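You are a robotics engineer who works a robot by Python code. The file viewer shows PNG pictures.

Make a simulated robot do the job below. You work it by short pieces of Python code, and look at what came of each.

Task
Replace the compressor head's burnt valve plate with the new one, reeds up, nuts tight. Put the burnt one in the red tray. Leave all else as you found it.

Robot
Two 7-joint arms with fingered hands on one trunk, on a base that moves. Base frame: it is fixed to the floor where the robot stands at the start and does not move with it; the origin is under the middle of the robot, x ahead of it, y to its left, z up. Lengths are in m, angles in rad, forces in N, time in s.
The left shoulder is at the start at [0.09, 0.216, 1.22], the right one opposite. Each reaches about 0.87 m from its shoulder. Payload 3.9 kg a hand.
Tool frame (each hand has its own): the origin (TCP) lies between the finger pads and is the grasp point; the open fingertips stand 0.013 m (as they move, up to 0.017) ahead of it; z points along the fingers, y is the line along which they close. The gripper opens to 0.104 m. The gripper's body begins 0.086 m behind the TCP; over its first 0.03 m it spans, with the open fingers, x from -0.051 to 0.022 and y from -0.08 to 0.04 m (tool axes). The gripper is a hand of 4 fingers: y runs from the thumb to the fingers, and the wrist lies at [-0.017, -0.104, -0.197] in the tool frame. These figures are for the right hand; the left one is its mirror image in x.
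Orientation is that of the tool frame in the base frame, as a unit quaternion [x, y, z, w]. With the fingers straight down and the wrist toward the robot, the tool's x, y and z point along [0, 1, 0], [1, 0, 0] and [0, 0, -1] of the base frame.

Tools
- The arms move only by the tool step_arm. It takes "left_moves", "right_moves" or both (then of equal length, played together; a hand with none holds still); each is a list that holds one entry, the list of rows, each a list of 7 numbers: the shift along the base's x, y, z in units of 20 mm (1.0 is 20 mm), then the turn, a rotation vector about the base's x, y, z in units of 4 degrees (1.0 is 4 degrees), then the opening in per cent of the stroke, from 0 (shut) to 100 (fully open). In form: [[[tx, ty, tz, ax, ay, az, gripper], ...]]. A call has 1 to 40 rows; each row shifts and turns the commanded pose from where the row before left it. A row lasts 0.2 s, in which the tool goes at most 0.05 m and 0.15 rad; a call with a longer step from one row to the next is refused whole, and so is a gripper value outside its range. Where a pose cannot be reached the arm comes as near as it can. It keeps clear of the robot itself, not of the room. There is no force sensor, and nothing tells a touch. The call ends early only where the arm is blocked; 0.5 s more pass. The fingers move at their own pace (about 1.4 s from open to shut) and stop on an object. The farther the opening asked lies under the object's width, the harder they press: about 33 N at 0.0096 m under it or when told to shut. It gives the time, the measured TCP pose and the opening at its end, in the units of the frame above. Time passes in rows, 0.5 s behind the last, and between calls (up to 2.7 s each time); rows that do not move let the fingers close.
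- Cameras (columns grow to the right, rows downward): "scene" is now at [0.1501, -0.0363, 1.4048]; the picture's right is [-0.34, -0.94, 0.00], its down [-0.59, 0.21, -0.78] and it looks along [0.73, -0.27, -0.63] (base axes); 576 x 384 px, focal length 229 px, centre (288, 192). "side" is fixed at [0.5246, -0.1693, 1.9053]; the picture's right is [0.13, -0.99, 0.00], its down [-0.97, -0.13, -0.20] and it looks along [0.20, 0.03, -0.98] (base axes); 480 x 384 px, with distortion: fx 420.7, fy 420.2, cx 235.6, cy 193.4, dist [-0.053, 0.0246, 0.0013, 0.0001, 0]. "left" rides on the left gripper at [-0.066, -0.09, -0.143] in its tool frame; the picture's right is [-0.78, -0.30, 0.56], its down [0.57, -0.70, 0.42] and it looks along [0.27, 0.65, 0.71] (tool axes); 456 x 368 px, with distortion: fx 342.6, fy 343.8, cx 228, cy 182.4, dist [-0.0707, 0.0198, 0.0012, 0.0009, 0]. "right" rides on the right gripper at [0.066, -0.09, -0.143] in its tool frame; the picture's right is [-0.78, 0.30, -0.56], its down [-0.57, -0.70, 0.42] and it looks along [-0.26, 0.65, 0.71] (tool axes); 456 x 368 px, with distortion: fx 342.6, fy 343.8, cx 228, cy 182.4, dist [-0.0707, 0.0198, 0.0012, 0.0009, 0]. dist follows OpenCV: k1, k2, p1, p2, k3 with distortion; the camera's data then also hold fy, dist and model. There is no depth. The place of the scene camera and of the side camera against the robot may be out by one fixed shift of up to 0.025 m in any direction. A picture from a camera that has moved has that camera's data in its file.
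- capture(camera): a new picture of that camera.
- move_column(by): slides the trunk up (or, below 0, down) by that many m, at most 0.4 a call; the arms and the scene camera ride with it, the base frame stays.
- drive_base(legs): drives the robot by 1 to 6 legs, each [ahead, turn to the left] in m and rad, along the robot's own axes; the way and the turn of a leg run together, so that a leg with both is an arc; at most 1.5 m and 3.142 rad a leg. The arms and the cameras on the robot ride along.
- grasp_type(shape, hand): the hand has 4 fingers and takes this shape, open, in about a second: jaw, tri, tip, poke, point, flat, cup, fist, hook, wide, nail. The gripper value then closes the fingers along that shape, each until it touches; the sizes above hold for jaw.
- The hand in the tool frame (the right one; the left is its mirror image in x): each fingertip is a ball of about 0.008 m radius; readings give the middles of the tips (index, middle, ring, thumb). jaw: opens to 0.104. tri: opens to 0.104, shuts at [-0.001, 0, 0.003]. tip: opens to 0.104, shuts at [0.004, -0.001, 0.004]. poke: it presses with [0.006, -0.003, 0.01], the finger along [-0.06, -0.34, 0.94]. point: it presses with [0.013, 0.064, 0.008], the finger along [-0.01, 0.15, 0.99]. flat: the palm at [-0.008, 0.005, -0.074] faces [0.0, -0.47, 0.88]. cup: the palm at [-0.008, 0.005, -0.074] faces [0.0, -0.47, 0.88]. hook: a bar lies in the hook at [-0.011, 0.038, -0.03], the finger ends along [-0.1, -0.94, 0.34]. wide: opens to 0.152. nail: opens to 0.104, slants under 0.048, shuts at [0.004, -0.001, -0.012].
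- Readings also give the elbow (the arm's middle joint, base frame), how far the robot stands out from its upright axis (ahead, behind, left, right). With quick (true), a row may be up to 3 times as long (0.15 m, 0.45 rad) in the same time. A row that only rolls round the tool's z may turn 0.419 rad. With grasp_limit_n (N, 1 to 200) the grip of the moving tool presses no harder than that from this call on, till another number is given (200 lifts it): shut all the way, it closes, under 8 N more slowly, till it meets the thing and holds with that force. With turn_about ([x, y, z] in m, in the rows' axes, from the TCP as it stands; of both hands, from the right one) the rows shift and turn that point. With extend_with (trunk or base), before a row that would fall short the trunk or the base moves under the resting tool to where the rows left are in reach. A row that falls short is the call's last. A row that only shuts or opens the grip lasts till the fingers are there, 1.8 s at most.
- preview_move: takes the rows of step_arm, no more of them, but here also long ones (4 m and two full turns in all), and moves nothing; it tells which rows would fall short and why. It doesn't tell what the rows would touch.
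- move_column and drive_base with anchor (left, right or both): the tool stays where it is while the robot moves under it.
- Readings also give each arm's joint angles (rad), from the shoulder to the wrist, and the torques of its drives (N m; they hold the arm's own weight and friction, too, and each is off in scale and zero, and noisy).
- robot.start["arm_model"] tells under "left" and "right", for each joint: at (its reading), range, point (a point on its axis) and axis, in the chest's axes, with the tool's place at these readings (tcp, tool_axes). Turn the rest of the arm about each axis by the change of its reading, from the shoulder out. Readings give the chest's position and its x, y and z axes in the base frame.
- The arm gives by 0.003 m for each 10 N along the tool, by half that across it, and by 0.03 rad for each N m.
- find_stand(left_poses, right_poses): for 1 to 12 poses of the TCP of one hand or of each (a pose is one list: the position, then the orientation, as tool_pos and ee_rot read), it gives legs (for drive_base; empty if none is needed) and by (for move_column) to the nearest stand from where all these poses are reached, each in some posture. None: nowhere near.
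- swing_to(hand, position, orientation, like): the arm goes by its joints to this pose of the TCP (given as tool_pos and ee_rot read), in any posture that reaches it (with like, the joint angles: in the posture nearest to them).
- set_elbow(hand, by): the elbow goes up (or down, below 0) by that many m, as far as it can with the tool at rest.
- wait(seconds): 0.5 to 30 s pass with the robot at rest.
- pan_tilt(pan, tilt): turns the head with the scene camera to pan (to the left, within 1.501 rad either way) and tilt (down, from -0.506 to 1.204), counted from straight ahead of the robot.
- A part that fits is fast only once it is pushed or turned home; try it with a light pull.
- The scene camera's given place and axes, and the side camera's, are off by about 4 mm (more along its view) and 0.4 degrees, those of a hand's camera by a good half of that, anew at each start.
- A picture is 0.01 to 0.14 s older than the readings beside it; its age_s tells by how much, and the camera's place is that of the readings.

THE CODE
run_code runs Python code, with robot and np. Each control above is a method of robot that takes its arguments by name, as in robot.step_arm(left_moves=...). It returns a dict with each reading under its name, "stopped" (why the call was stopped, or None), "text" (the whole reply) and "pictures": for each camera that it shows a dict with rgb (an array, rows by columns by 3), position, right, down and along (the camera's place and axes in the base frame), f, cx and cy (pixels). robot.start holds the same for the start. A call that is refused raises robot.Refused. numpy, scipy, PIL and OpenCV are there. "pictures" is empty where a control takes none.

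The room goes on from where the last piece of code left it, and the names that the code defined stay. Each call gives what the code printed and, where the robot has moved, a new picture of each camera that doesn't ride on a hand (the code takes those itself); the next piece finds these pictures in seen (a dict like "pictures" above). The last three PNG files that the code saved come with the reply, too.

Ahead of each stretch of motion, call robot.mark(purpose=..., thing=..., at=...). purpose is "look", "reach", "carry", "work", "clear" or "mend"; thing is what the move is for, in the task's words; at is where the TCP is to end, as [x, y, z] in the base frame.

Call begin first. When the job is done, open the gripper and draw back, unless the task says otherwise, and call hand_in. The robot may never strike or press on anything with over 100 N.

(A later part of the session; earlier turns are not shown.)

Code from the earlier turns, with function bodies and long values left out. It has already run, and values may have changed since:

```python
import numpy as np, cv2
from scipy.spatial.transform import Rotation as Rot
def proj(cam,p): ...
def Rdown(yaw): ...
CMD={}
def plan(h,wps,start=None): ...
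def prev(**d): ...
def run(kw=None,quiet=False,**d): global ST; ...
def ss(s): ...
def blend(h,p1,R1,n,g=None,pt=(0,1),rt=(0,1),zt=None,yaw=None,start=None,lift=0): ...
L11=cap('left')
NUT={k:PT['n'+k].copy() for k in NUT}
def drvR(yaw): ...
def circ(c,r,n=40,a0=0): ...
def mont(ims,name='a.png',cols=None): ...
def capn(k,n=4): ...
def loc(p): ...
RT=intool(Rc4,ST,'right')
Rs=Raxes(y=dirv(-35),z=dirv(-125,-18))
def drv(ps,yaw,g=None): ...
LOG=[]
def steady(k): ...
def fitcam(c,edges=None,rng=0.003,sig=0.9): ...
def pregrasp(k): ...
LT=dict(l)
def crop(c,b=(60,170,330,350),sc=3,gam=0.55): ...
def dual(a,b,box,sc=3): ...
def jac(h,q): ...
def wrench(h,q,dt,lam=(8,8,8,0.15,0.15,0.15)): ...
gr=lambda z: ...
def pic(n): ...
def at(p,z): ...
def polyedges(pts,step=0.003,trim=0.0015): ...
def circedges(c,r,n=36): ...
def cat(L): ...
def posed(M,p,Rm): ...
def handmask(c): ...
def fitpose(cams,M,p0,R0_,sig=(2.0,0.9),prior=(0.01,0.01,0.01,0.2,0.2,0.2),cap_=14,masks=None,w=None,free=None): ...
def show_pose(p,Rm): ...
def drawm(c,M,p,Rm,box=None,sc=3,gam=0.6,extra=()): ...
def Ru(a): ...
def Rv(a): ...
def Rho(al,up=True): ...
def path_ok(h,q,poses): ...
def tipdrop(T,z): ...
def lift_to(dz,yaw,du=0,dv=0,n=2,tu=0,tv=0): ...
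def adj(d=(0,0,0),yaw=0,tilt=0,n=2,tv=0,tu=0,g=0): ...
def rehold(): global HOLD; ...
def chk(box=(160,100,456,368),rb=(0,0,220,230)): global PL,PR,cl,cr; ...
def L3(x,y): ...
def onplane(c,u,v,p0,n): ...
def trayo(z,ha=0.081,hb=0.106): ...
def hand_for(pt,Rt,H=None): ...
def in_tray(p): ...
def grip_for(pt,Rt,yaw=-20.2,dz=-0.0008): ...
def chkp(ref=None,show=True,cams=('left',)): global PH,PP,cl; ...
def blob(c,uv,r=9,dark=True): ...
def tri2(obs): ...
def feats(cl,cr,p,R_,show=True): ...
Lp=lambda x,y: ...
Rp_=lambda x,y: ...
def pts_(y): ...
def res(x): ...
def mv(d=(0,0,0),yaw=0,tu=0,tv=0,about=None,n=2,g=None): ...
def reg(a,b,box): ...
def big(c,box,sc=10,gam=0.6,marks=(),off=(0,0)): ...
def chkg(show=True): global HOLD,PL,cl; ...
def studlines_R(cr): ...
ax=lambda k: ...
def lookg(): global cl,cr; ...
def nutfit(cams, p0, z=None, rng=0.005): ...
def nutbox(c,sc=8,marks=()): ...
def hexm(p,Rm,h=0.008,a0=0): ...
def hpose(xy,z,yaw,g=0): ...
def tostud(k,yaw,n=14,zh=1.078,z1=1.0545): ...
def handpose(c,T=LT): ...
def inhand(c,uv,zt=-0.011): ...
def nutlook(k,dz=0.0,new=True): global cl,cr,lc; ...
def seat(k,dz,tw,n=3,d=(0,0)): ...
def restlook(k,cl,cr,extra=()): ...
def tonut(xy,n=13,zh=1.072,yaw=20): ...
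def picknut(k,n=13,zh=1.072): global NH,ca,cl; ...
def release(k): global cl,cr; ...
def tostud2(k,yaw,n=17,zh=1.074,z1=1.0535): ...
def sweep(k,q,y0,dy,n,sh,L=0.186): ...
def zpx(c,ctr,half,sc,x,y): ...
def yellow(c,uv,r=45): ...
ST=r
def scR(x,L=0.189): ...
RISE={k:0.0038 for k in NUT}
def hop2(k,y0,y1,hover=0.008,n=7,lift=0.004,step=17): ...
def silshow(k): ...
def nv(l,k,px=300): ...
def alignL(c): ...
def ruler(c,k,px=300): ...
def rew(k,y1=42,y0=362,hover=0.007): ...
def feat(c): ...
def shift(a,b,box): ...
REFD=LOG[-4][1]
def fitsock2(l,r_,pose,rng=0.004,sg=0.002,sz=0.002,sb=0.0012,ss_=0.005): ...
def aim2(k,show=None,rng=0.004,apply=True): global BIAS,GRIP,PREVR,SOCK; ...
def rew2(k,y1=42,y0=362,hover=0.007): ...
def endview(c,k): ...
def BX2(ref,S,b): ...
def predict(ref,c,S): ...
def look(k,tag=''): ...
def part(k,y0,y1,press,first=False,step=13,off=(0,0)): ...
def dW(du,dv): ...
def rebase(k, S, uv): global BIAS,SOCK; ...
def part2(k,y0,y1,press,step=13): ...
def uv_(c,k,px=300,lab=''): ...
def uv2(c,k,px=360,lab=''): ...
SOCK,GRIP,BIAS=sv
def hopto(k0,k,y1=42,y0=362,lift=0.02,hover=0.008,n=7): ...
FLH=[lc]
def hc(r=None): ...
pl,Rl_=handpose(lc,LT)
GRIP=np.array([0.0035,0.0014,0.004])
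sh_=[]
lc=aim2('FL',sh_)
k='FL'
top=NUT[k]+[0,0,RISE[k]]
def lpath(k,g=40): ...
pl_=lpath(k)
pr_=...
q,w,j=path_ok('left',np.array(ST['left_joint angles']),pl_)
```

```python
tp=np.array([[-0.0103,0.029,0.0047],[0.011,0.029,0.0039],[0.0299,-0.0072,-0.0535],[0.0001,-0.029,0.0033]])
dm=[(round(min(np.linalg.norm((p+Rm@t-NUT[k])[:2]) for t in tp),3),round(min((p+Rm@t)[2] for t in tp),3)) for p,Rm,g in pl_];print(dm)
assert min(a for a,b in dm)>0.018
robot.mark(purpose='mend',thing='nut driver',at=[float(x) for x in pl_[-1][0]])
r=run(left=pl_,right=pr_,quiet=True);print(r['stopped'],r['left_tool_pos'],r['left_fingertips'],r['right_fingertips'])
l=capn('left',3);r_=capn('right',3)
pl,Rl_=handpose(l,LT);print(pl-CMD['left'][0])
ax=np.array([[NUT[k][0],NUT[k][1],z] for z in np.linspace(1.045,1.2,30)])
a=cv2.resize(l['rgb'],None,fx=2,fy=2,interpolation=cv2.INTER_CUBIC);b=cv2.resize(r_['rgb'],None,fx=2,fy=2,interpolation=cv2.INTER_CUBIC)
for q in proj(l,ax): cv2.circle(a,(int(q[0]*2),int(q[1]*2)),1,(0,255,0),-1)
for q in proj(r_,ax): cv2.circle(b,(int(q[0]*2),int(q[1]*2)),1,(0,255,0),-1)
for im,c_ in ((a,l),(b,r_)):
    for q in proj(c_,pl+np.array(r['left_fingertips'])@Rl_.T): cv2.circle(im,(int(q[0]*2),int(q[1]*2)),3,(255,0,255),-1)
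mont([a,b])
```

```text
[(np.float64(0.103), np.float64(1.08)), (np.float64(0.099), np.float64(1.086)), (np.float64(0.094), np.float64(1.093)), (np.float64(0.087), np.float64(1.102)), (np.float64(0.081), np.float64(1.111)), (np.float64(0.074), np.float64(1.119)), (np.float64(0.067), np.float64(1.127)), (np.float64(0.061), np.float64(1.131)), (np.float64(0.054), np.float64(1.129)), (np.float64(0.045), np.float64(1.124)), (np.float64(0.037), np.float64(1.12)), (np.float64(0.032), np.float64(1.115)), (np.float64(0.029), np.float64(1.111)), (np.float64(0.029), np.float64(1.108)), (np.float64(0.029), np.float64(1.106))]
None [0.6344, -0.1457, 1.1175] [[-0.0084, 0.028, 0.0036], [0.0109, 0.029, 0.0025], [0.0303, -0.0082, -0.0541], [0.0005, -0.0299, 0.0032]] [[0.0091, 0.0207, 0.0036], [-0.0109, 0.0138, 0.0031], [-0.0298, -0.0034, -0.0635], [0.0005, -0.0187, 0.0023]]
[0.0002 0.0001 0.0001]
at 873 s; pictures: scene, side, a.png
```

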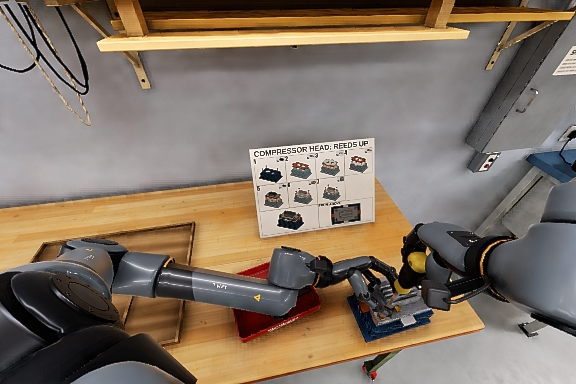

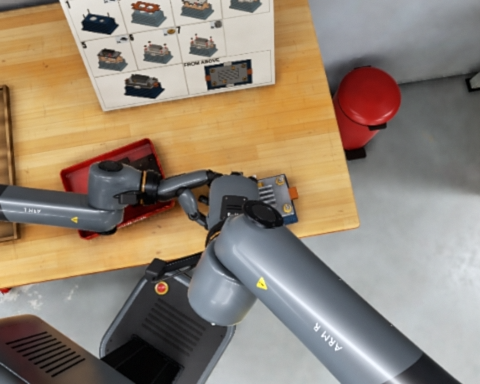

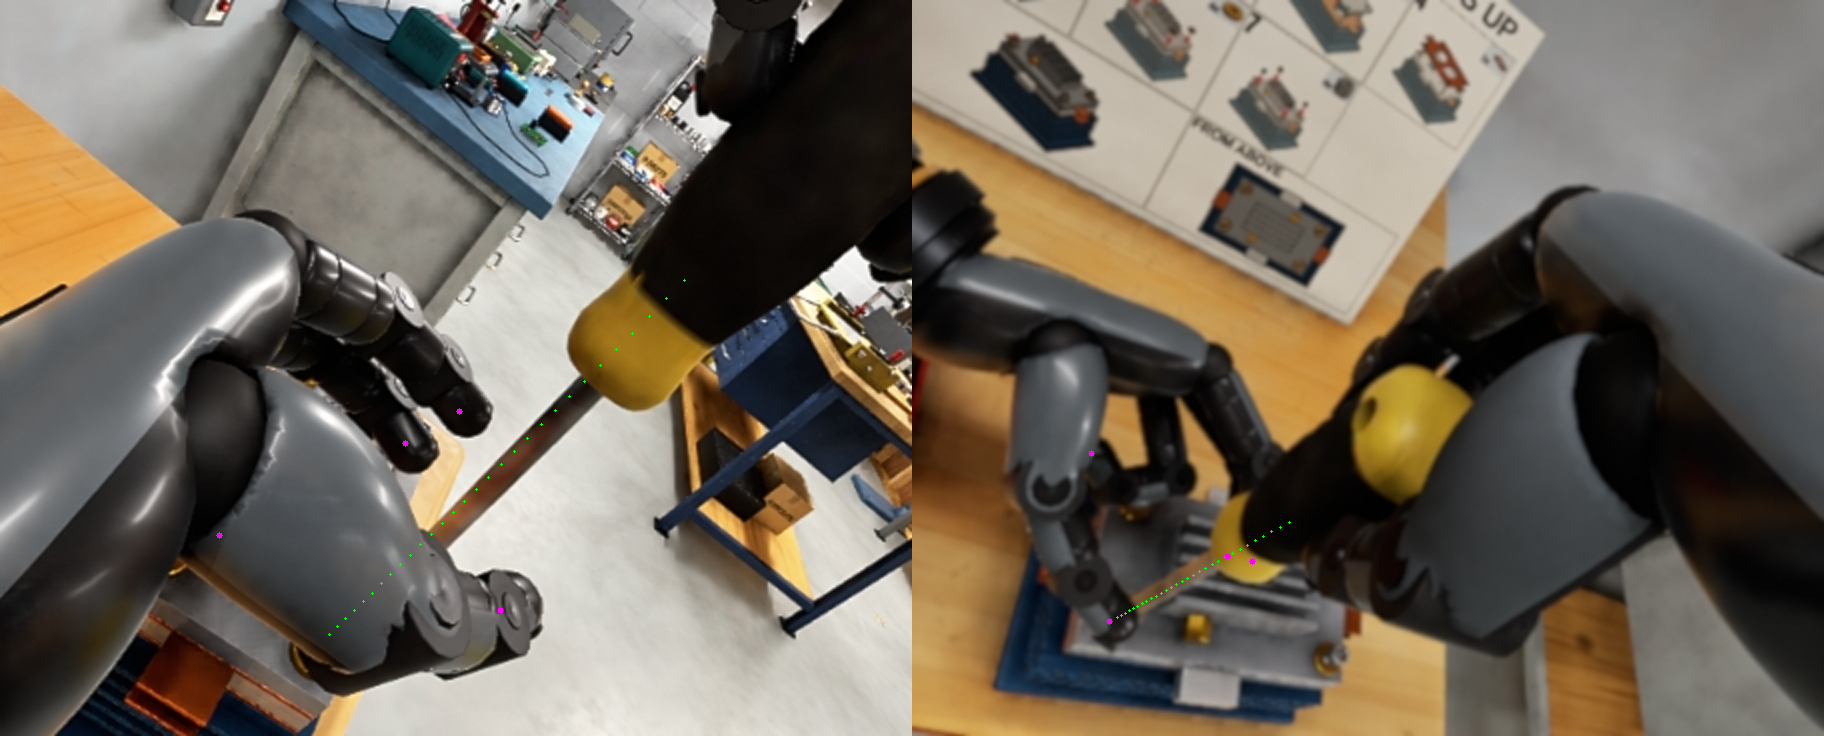

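```python
before=r_
p,Rm,_=CMD['left'];p=p+0.0007*Rm[:,2]
r=run(dict(grasp_limit_n=10),left=[(p,Rm,20),(p,Rm,0),(p,Rm,0)],quiet=True);print(r['stopped'],r['left_width'],r['left_fingertips'],r['right_fingertips'])
r1=capn('right',3);print([np.round(shift(before,r1,BX2(before,None,b))[0],1) for b in ('cap','collar')])
ok=r['left_width']>0.001 and abs(r['left_fingertips'][0][1]-r['left_fingertips'][3][1])>0.0185
l=capn('left',2);mont([cv2.resize(l['rgb'],None,fx=2,fy=2,interpolation=cv2.INTER_CUBIC),cv2.resize(r1['rgb'],None,fx=2,fy=2,interpolation=cv2.INTER_CUBIC)]);print(ok)
```

```text
None 0.0035 [[-0.0068, 0.0041, 0.0022], [0.0113, 0.0067, 0.0024], [0.0302, -0.007, -0.0598], [0.0011, -0.0087, 0.0019]] [[0.0094, 0.0217, 0.0038], [-0.0106, 0.0141, 0.004], [-0.0298, -0.0034, -0.0635], [0.0007, -0.0188, 0.0024]]
[array([ 0.9, -1.5]), array([-0.6, -3. ])]
False
at 876 s; pictures: scene, side, a.png
```

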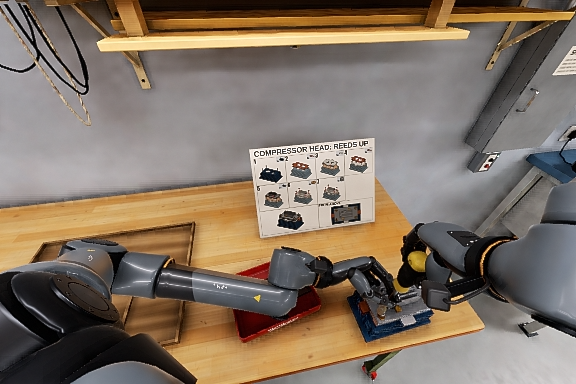

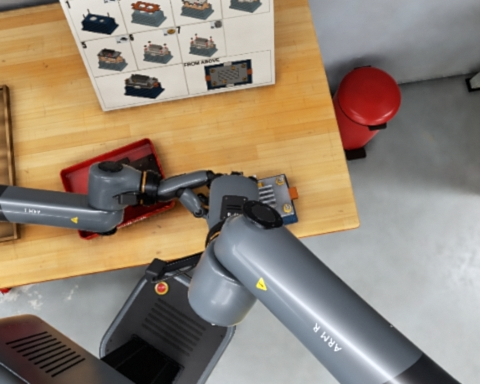

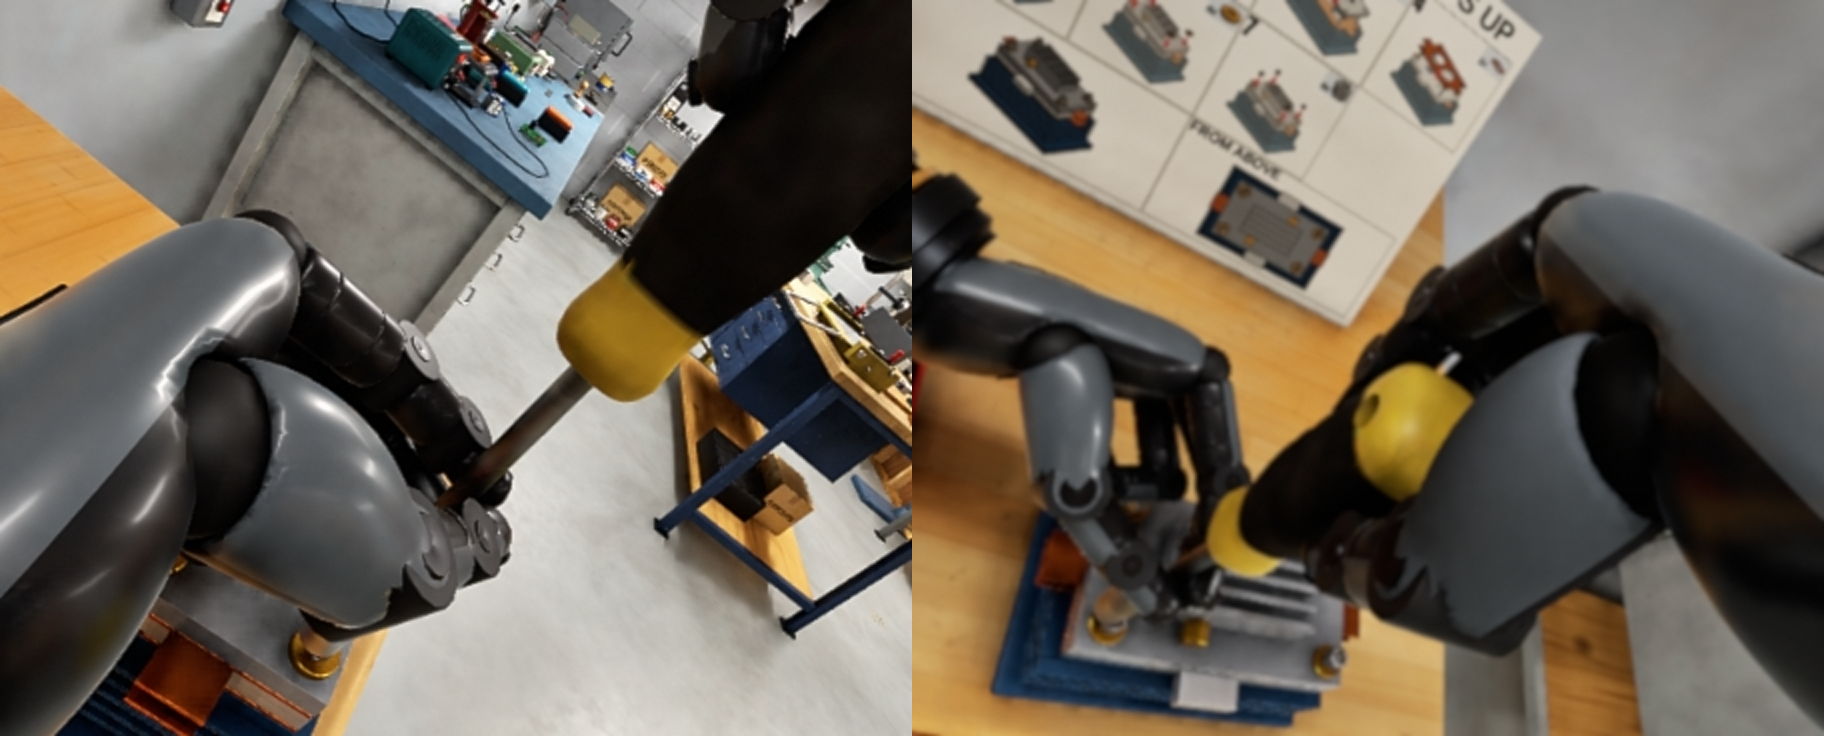

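```python
r1=capn('right',4);l=capn('left',4);rc,d,fc=fitcam(r1,rng=0.004);ph,Rh=handpose(r1,RT);print(d,fc,ph+d-CMD['right'][0]-BIAS,np.degrees(Rot.from_matrix(Rh@CMD['right'][1].T).as_rotvec()))
rt=dict(RT);mk=[proj(rt,circ(np.zeros(3),0.0072)+SOCK),proj(rc,circ(NUT[k]+[0,0,RISE[k]],0.0072)),proj(rc,circ(NUT[k]-[0,0,0.0091],0.009))]
mk2=[proj(l,circ(NUT[k]+[0,0,RISE[k]],0.0072)),proj(l,circ(NUT[k]-[0,0,0.0091],0.009))]
mont([big(r1,(70,270,140,340),sc=7,gam=0.7),big(r1,(70,270,140,340),sc=7,gam=0.7,marks=mk),big(l,(125,290,195,360),sc=7,gam=0.7),big(l,(125,290,195,360),sc=7,gam=0.7,marks=mk2)],cols=2)
```

```text
[-0.0007 -0.0001  0.    ] 12.355884087451612 [0.0004 0.0006 0.0005] [-0.1685 -0.3493  0.5904]
at 876 s; pictures: a.png
```

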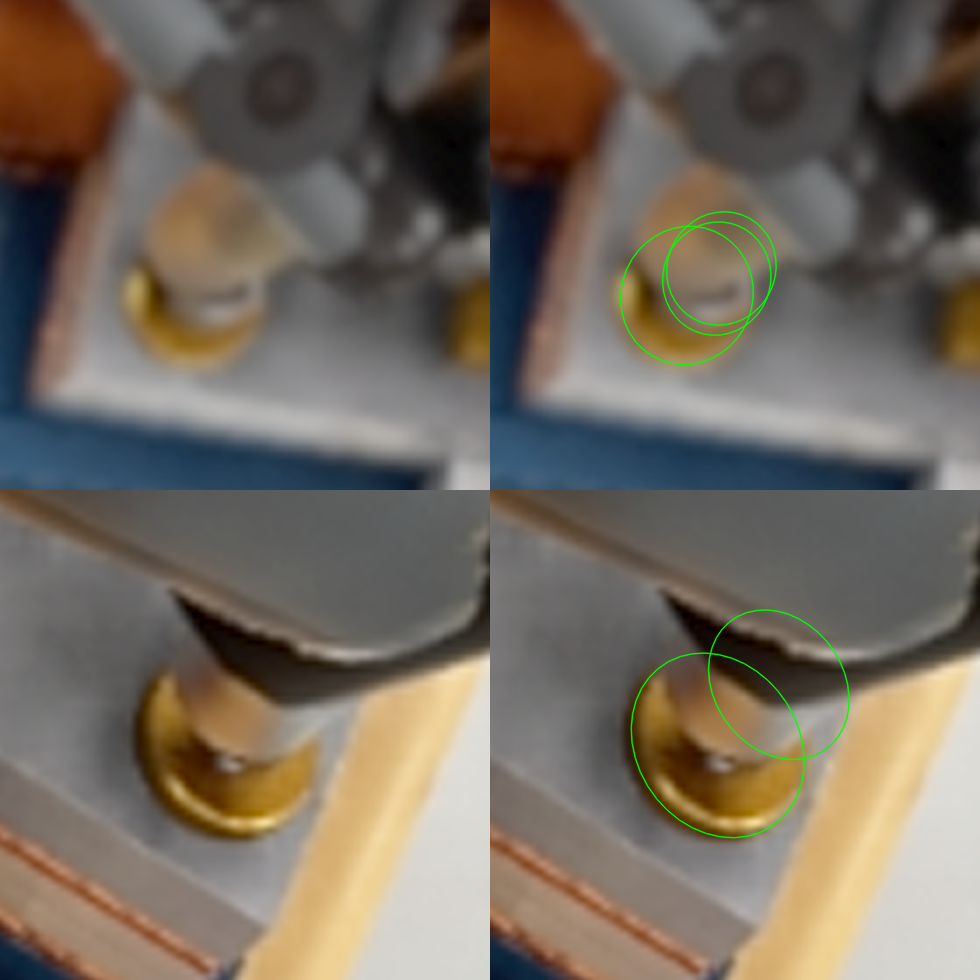

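```python
p,Rm,_=CMD['left'];dd=np.array([-0.0028,-0.005,0])
r=run(left=[(p+dd*0.5,Rm,0),(p+dd,Rm,0)],quiet=True);print(r['stopped'],r['left_width'],r['left_fingertips'])
r1=capn('right',3);print([np.round(shift(before,r1,BX2(before,None,b))[0],1) for b in ('cap','collar')])
ok=r['left_width']>0.002
if ok:
    p,Rm,_=CMD['right'];r=run(right=[(p,Rm,40)],quiet=True);print(r['stopped'],r['left_width'],r['left_fingertips'],r['right_fingertips'])
r2=capn('right',3);l=capn('left',3);print([np.round(shift(before,r2,BX2(before,None,b))[0],1) for b in ('cap','collar')])
mont([big(c_,(70,170,270,340),sc=3,gam=0.7) for c_ in (before,r1,r2)],'a.png');mont([cv2.resize(l['rgb'],None,fx=2,fy=2,interpolation=cv2.INTER_CUBIC)],'b.png')
```

```text
None 0.0021 [[-0.007, 0.0043, 0.0026], [0.0104, 0.0041, 0.0014], [0.0294, -0.0047, -0.0639], [0.0001, -0.0058, 0.001]]
[array([ 0.1, -1. ]), array([ 0.1, -3.2])]
None 0.0005 [[-0.0071, 0.005, 0.0031], [0.0109, 0.0025, 0.0014], [0.0294, -0.0047, -0.0639], [-0.0002, -0.005, 0.0015]] [[0.0106, 0.0323, 0.0045], [-0.0109, 0.0288, 0.0035], [-0.0303, -0.0066, -0.0537], [0.0001, -0.0302, 0.0034]]
[array([ -0.5, -13.3]), array([  1.6, -12.5])]
at 878 s; pictures: scene, side, a.png, b.png
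```

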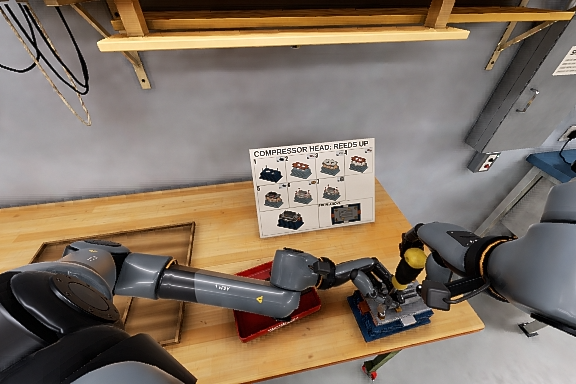

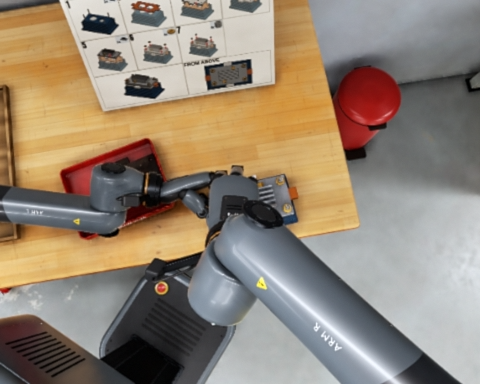

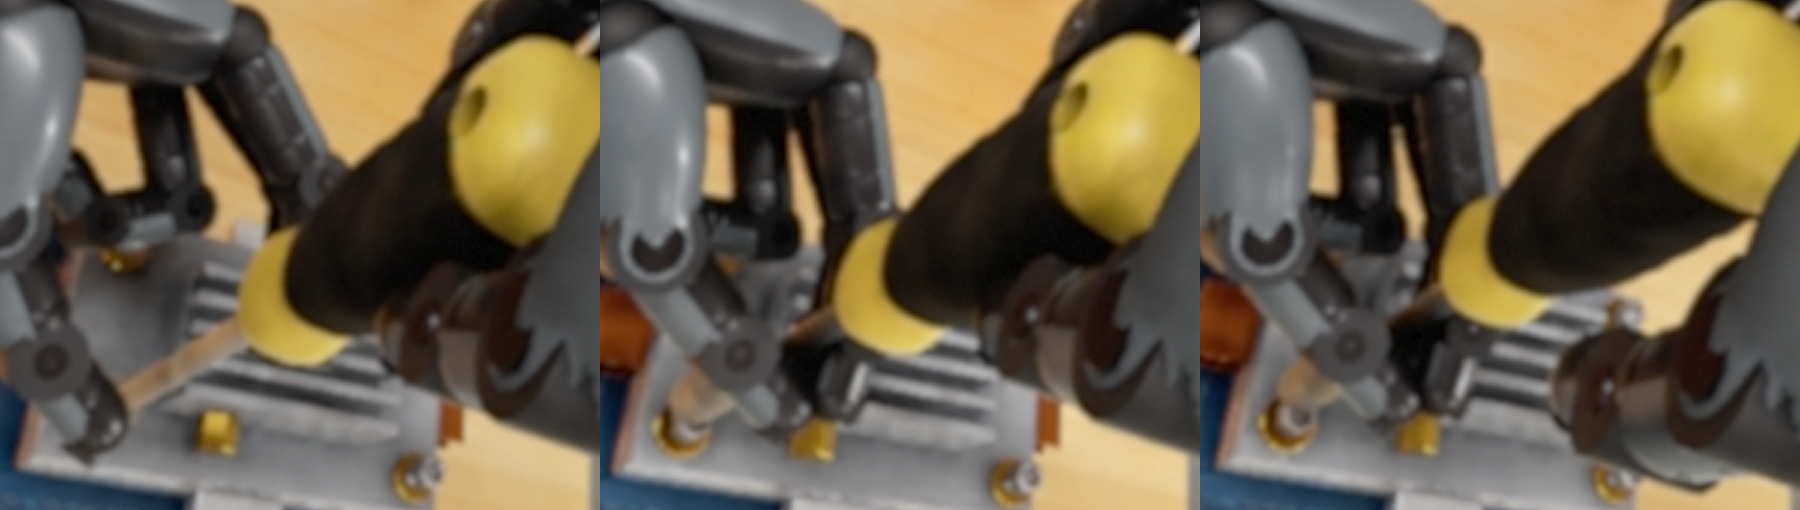

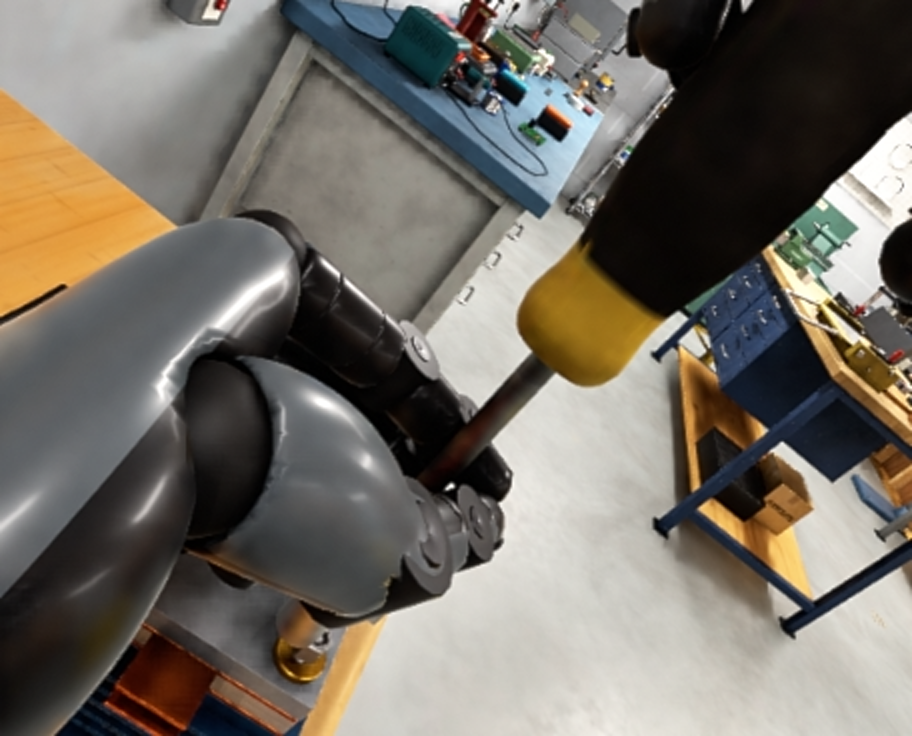

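```python
rt=dict(RT);dS=(SOCK-GRIP)/np.linalg.norm(SOCK-GRIP)
G0=np.array([0.0045,0.001,0.004]);dS=(SOCK-G0)/np.linalg.norm(SOCK-G0)
pts=np.array([SOCK-dS*0.212,SOCK-dS*0.127]);uv0=proj(rt,pts)
ob=uv0+np.array([shift(before,r2,BX2(before,None,b))[0] for b in ('cap','collar')]);print(ob)
ph,Rh=handpose(r2,RT);rc,d,fc=fitcam(r2,rng=0.004);lc,dl,fl=fitcam(l,rng=0.004,sig=0.8);print(d,fc,dl,fl)
obl=np.array([[543,361],[432,480]])/2
def axis(x):
    s=np.array([x[0],x[1],NUT[k][2]+x[2]]);dv=np.array([x[3],x[4],1.0]);return s,dv/np.linalg.norm(dv)
def res(x):
    s,dv=axis(x);P_=np.array([s+dv*0.212,s+dv*0.127]);a=(proj(rt,(P_-ph-d)@Rh)-ob).ravel()
    u=proj(lc,np.array([s+dv*0.07,s+dv*0.125]));t=(u[1]-u[0])/np.linalg.norm(u[1]-u[0]);n=np.array([-t[1],t[0]])
    return np.r_[a,(obl-u[0])@n,(x[2]-0.003)/0.002]
from scipy.optimize import least_squares
o=least_squares(res,[NUT[k][0],NUT[k][1],0.003,0,0],x_scale=[1e-3]*3+[5e-3]*2);s,dv=axis(o.x);print(np.round(o.fun,2))
print('socket off',np.round((s-NUT[k])*1e3,1),'lean',np.degrees(dv[:2]),'in tool: socket',np.round(Rh.T@(s-ph-d)*1e3,1),'grip',np.round(Rh.T@(s+dv*0.188-ph-d)*1e3,1))
pl,Rl_=handpose(l,LT);print('shaft in left tool',np.round(Rl_.T@(s+dv*0.075-pl-dl)*1e3,1))
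ax=s+np.linspace(0,0.228,39)[:,None]*dv
a=cv2.resize(l['rgb'],None,fx=2,fy=2,interpolation=cv2.INTER_CUBIC);b=cv2.resize(r2['rgb'],None,fx=2,fy=2,interpolation=cv2.INTER_CUBIC)
for im,c_ in ((a,lc),(b,rc)):
    for q in proj(c_,np.vstack([ax,circ(s,0.0072)])): cv2.circle(im,(int(q[0]*2),int(q[1]*2)),1,(0,255,0),-1)
mont([a,b])
```

```text
[[243.7668 213.1811]
 [166.7867 259.8632]]
[-0.0018  0.0012  0.    ] 12.074305035414369 [ 0.0057 -0.0041  0.    ] 9.618390108042759
[ 0.08 -0.12  0.77 -1.36 -1.14  0.19 -2.48]
socket off [12.1  4.2 -2. ] lean [-0.7689 -0.1825] in tool: socket [ 11.1   5.  197. ] grip [ 5.  12.   9.2]
shaft in left tool [  6.4  -0.3 -13.3]
at 878 s; pictures: a.png
```

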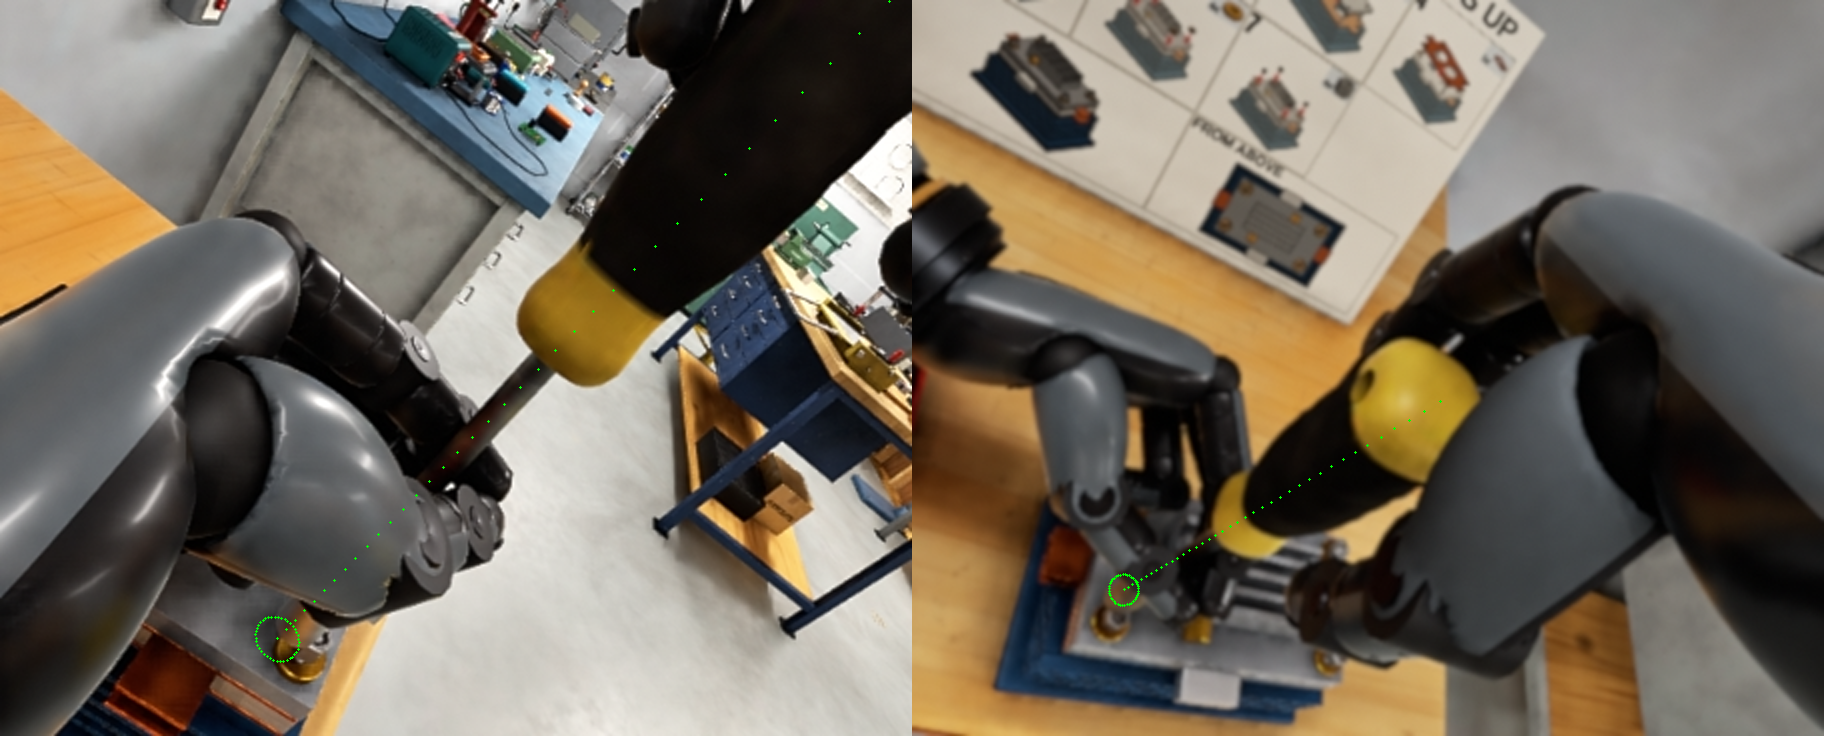

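```python
lc=dict(l);lc['position']=l['position']+np.array([0.0008,0.0004,0]);d=np.array([-0.0005,0.0008,0]);rc=dict(r2);rc['position']=r2['position']+d
o=least_squares(res,[NUT[k][0],NUT[k][1],0.003,0,0],x_scale=[1e-3]*3+[5e-3]*2);s,dv=axis(o.x);print(np.round(o.fun,2))
print('socket off',np.round((s-NUT[k])*1e3,1),'lean',np.degrees(dv[:2]),'in tool: socket',np.round(Rh.T@(s-ph-d)*1e3,1),'grip',np.round(Rh.T@(s+dv*0.188-ph-d)*1e3,1))
mk=lambda c_:[proj(c_,circ(s,0.0072)),proj(c_,circ(NUT[k]-[0,0,0.0091],0.009))]
mont([big(r2,(70,270,140,340),sc=7,gam=0.7),big(r2,(70,270,140,340),sc=7,gam=0.7,marks=mk(rc)),big(l,(120,285,190,355),sc=7,gam=0.7),big(l,(120,285,190,355),sc=7,gam=0.7,marks=mk(lc))],cols=2)
```

```text
[ 0.3  -0.45 -0.67  1.21 -0.15  0.71  0.5 ]
socket off [7.6 4.  4. ] lean [-0.6441  0.5655] in tool: socket [ 11.4  -0.4 190.8] grip [7.7 7.  2.9]
at 878 s; pictures: a.png
```

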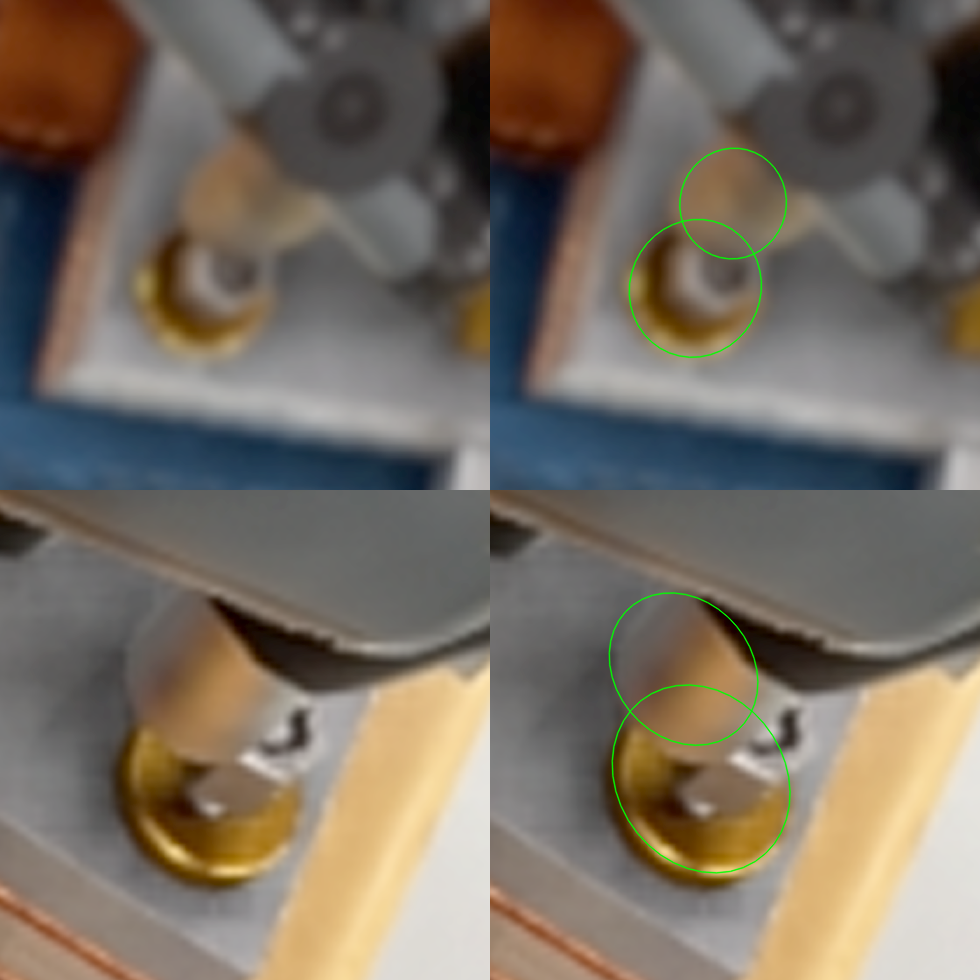

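```python
G1=np.array([-0.0013,0.001,0.0])
Rn=Rot.from_rotvec(np.cross([0,0,1.0],dv)).as_matrix()@Rdown(362.7)
pn=s+dv*0.188-Rn@G1                      # wanted true pose
E=CMD['right'][1]@Rh.T                   # commanded against true orientation
pc=CMD['right'][0]+(pn-(ph+d));Rc=E@Rn
print(np.round((pc-CMD['right'][0])*1e3,1),np.degrees(Rot.from_matrix(Rc@CMD['right'][1].T).as_rotvec()))
pr=blend('right',pc,Rc,3,g=40)+[(pc,Rc,34)]
r=run(right=pr,quiet=True)
r3=capn('right',3)
exp_=proj(rt,np.array([G1+[0,0,0.188-0.212],G1+[0,0,0.188-0.127]]));got=uv0+np.array([shift(before,r3,BX2(before,None,b))[0] for b in ('cap','collar')])
print(r['stopped'],r['left_width'],r['right_fingertips'],'\n',exp_,'\n',got)
mont([big(r3,(70,170,300,340),sc=4,gam=0.7,marks=[proj(rt,circ(np.zeros(3),0.0072)+G1+[0,0,0.188]),proj(rt,G1+np.linspace(-0.04,0.188,9)[:,None]*[0,0,1])])])
```

```text
[ 5.8  9.2 -2.8] [ 1.0391  2.3192 -0.0032]
None 0.0 [[0.0091, 0.0239, 0.0041], [-0.0111, 0.0251, 0.0035], [-0.0303, -0.0066, -0.0537], [0.0003, -0.0242, 0.0026]] 
 [[257.3455 231.2151]
 [178.4055 272.4225]] 
 [[250.7792 224.9972]
 [157.6812 259.8674]]
at 880 s; pictures: scene, side, a.png
```

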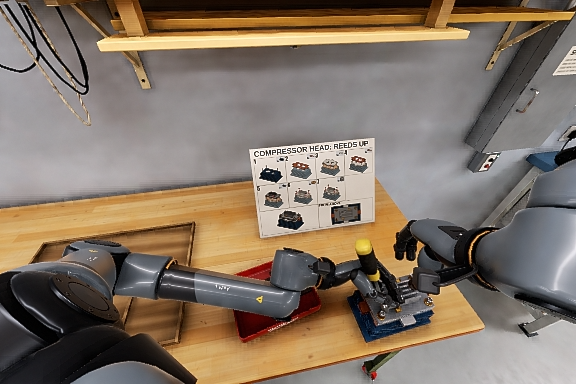

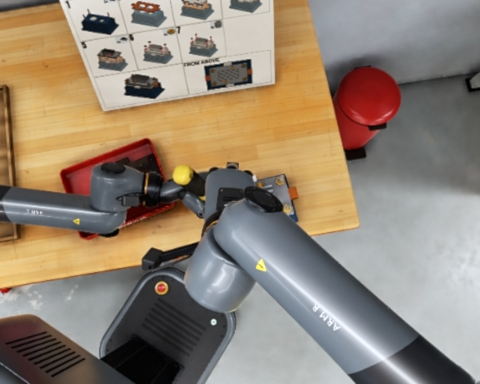

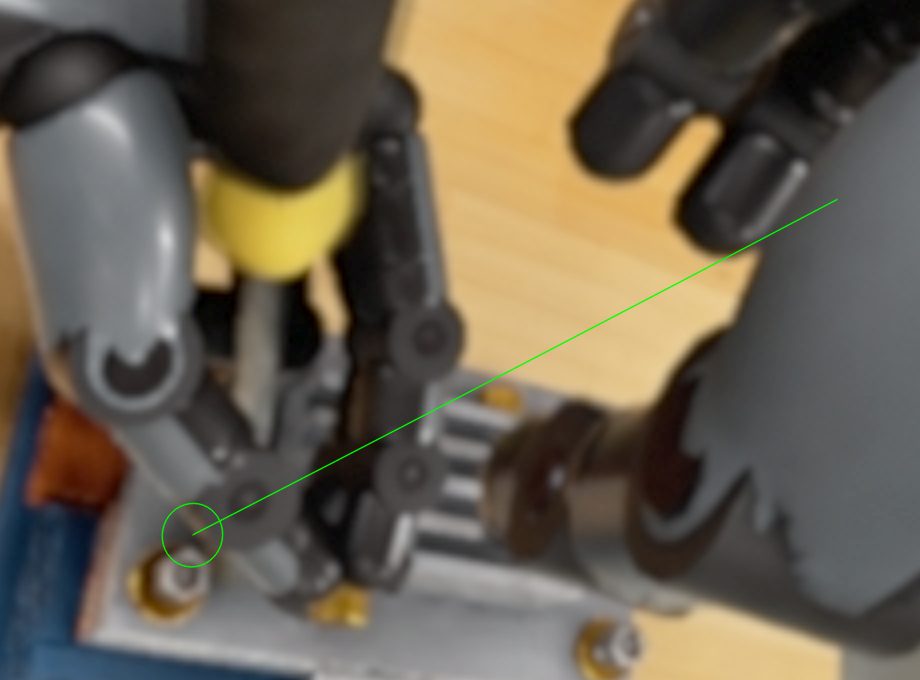

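```python
l=capn('left',3);r_=capn('right',3);sc_=capn('scene',3);sd=capn('side',3)
mont([cv2.resize(l['rgb'],None,fx=2,fy=2,interpolation=cv2.INTER_CUBIC),cv2.resize(r_['rgb'],None,fx=2,fy=2,interpolation=cv2.INTER_CUBIC)],'a.png')
mont([big(sc_,(300,210,450,350),sc=6,gam=0.7),big(sd,(130,130,290,270),sc=6,gam=0.7)],'b.png')
print(ST['left_fingertips'],ST['left_tool_pos'],ST['right_tool_pos'])
```

```text
[[-0.0071, 0.005, 0.0031], [0.0109, 0.0025, 0.0014], [0.0299, -0.0042, -0.0642], [-0.0002, -0.005, 0.0015]] [0.6314, -0.1509, 1.1169] [0.639, -0.1389, 1.2346]
at 880 s; pictures: a.png, b.png
```

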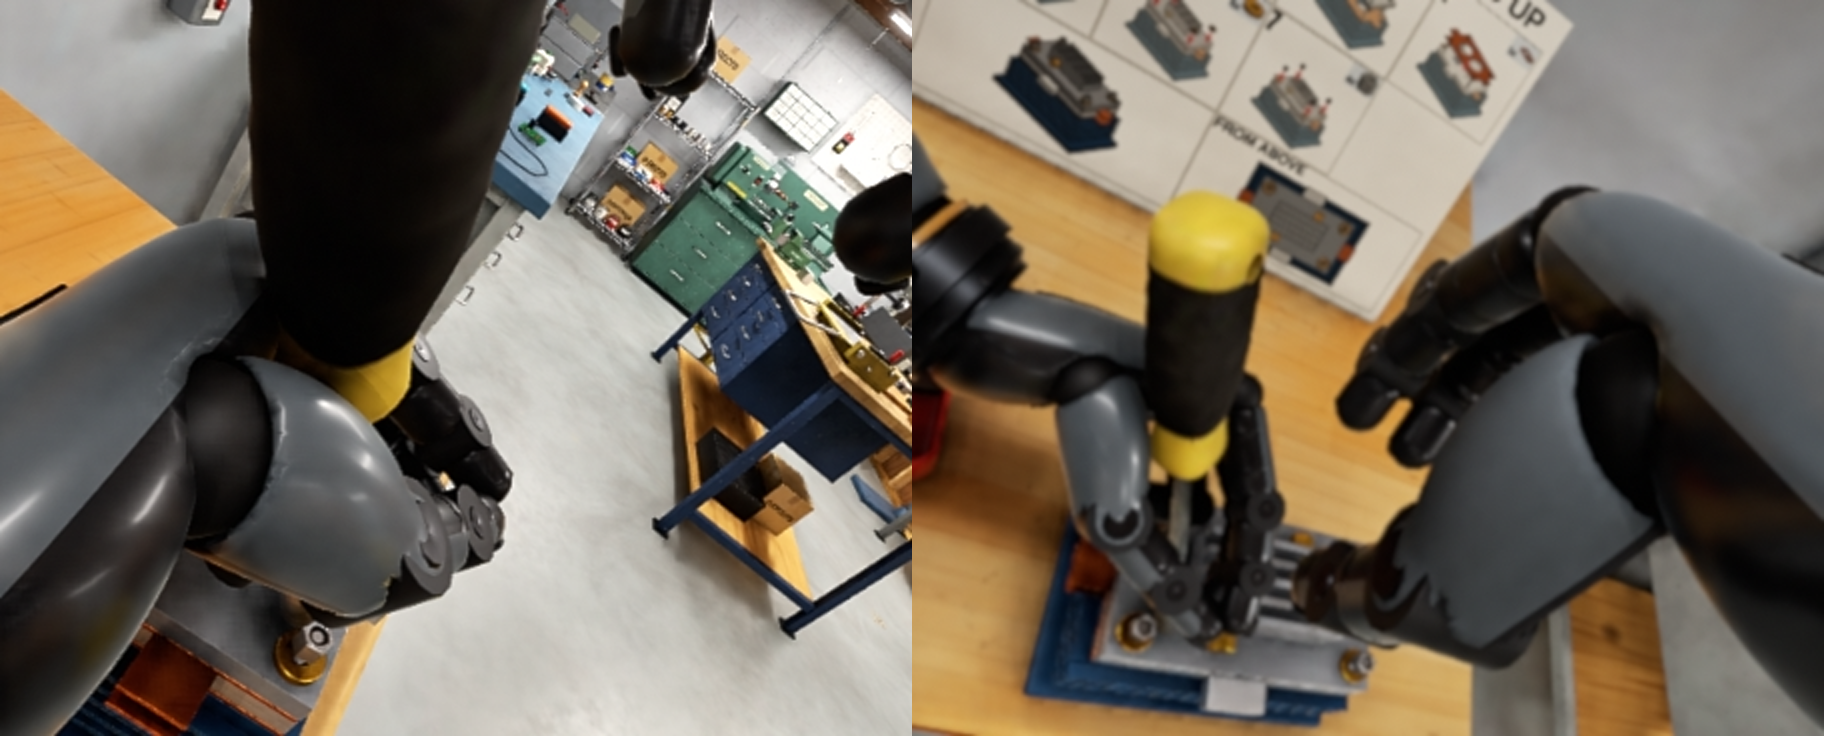

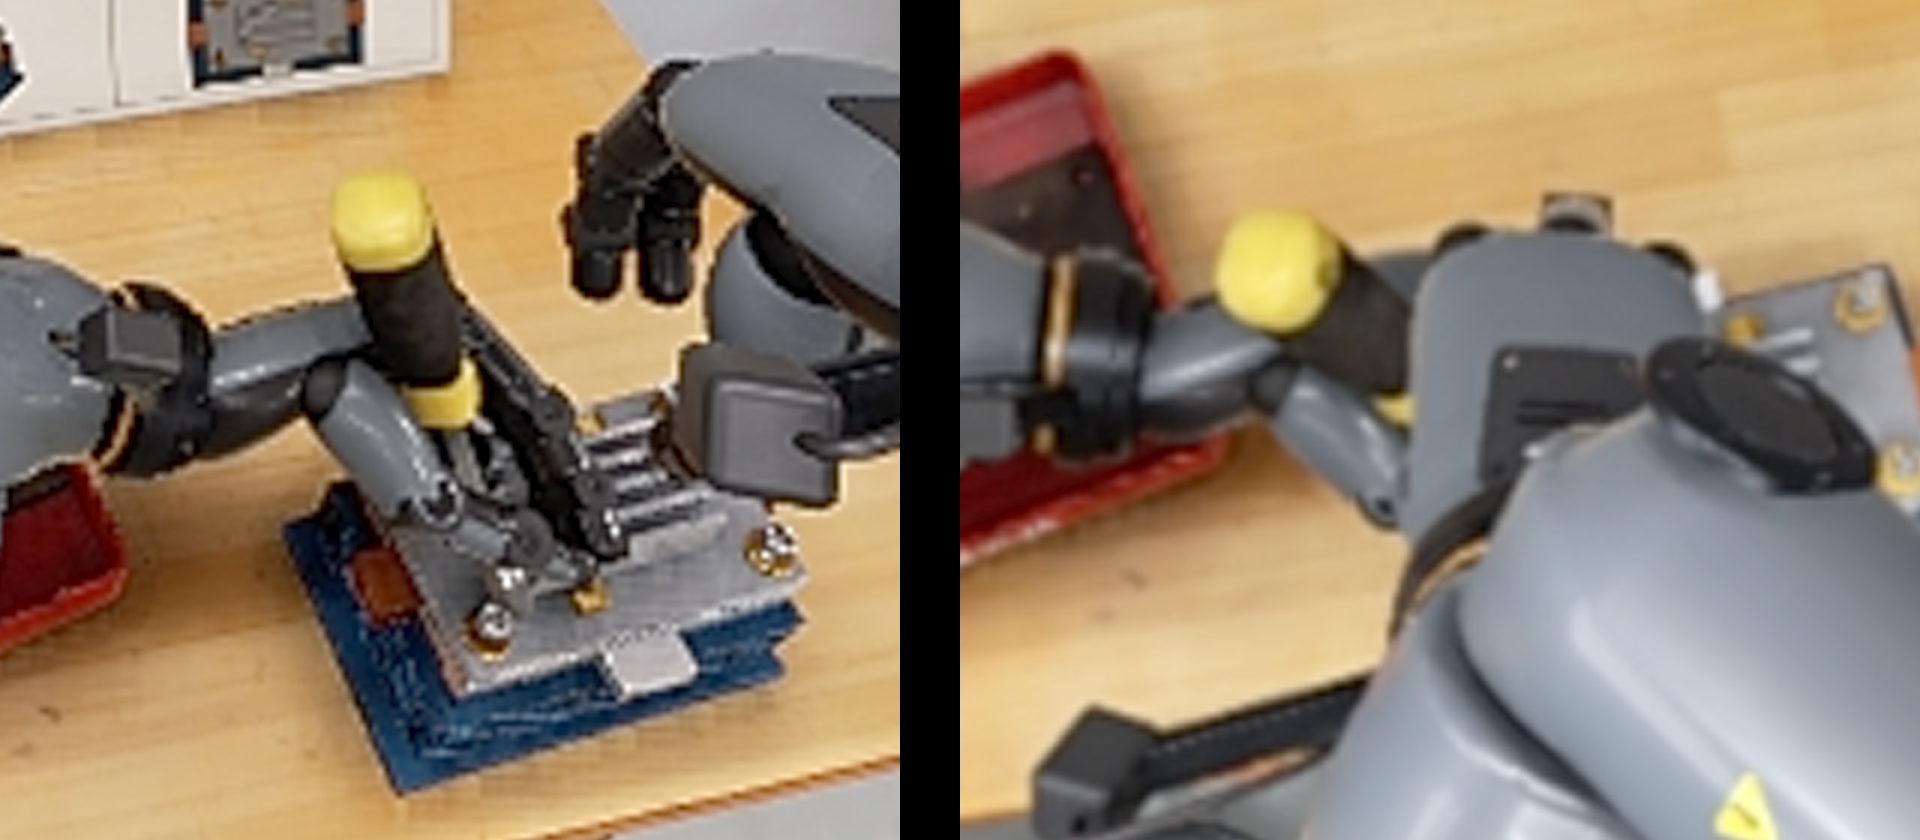

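```python
def ymask(c,box):
    x0,y0,x1,y1=box;a=c['rgb'][y0:y1,x0:x1].astype(float);return a
obs=[(r_,(148,113),0.224),(sc_,(363.3,245.8),0.224),(sd,(182.7,175.0),0.224),(r_,(139,223),0.131),(sc_,(373.8,276.0),0.131)]
lin=[(r_,(134.5,268)),(r_,(145,170)),(l,(198,10)),(l,(178,150)),(sc_,(385.3,309.2))]
def axis2(x):
    dv=np.array([x[3],x[4],1.0]);return np.array(x[:3]),dv/np.linalg.norm(dv)
def res2(x):
    s,dv=axis2(x);out=[]
    for c_,uv,t in obs: out+=list((np.ravel(proj(c_,(s+dv*t)[None]))-uv)*(1 if c_ is r_ else 0.7))
    for c_,uv in lin:
        u=proj(c_,np.array([s+dv*0.05,s+dv*0.19]));t=(u[1]-u[0])/np.linalg.norm(u[1]-u[0]);out.append((np.array(uv)-u[0])@[-t[1],t[0]]*(0.4 if c_ is l else 1))
    out.append((s[2]-1.0335)/0.002);return np.array(out)
o=least_squares(res2,[0.645,-0.15,1.033,0.05,0.35],x_scale=[1e-3]*3+[5e-3]*2);s,dv=axis2(o.x);print(np.round(o.fun,1));print(s,dv,np.degrees(np.arccos(dv[2])),np.degrees(np.arctan2(dv[1],dv[0])),'loc',loc(s),'butt',s+dv*0.228)
ax=s+np.linspace(0,0.228,20)[:,None]*dv
a=cv2.resize(l['rgb'],None,fx=2,fy=2,interpolation=cv2.INTER_CUBIC);b=cv2.resize(r_['rgb'],None,fx=2,fy=2,interpolation=cv2.INTER_CUBIC)
for im,c_ in ((a,l),(b,r_)):
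    for q in proj(c_,ax): cv2.circle(im,(int(q[0]*2),int(q[1]*2)),2,(0,255,0),-1)
mont([a,b]);mont([big(sc_,(335,230,415,325),sc=8,gam=0.7,marks=[proj(sc_,ax)]),big(sd,(160,150,220,210),sc=12,gam=0.9,marks=[proj(sd,ax)])],'b.png')
mont([big(r_,(108,85,190,165),sc=10,gam=1.2)],'c.png')
```

```text
[ 1.1  0.6 -0.6 -0.9 -1.1 -1.3 -0.4  0.4 -0.3 -0.9 -0.4  1.4 -0.7  0.9 -0.7  0.4]
[ 0.6483 -0.1586  1.0343] [0.1267 0.4174 0.8999] 25.860987394977357 73.12035615525564 loc [-0.022   0.0447  1.0343] butt [ 0.6772 -0.0634  1.2394]
at 880 s; pictures: a.png, b.png, c.png
```

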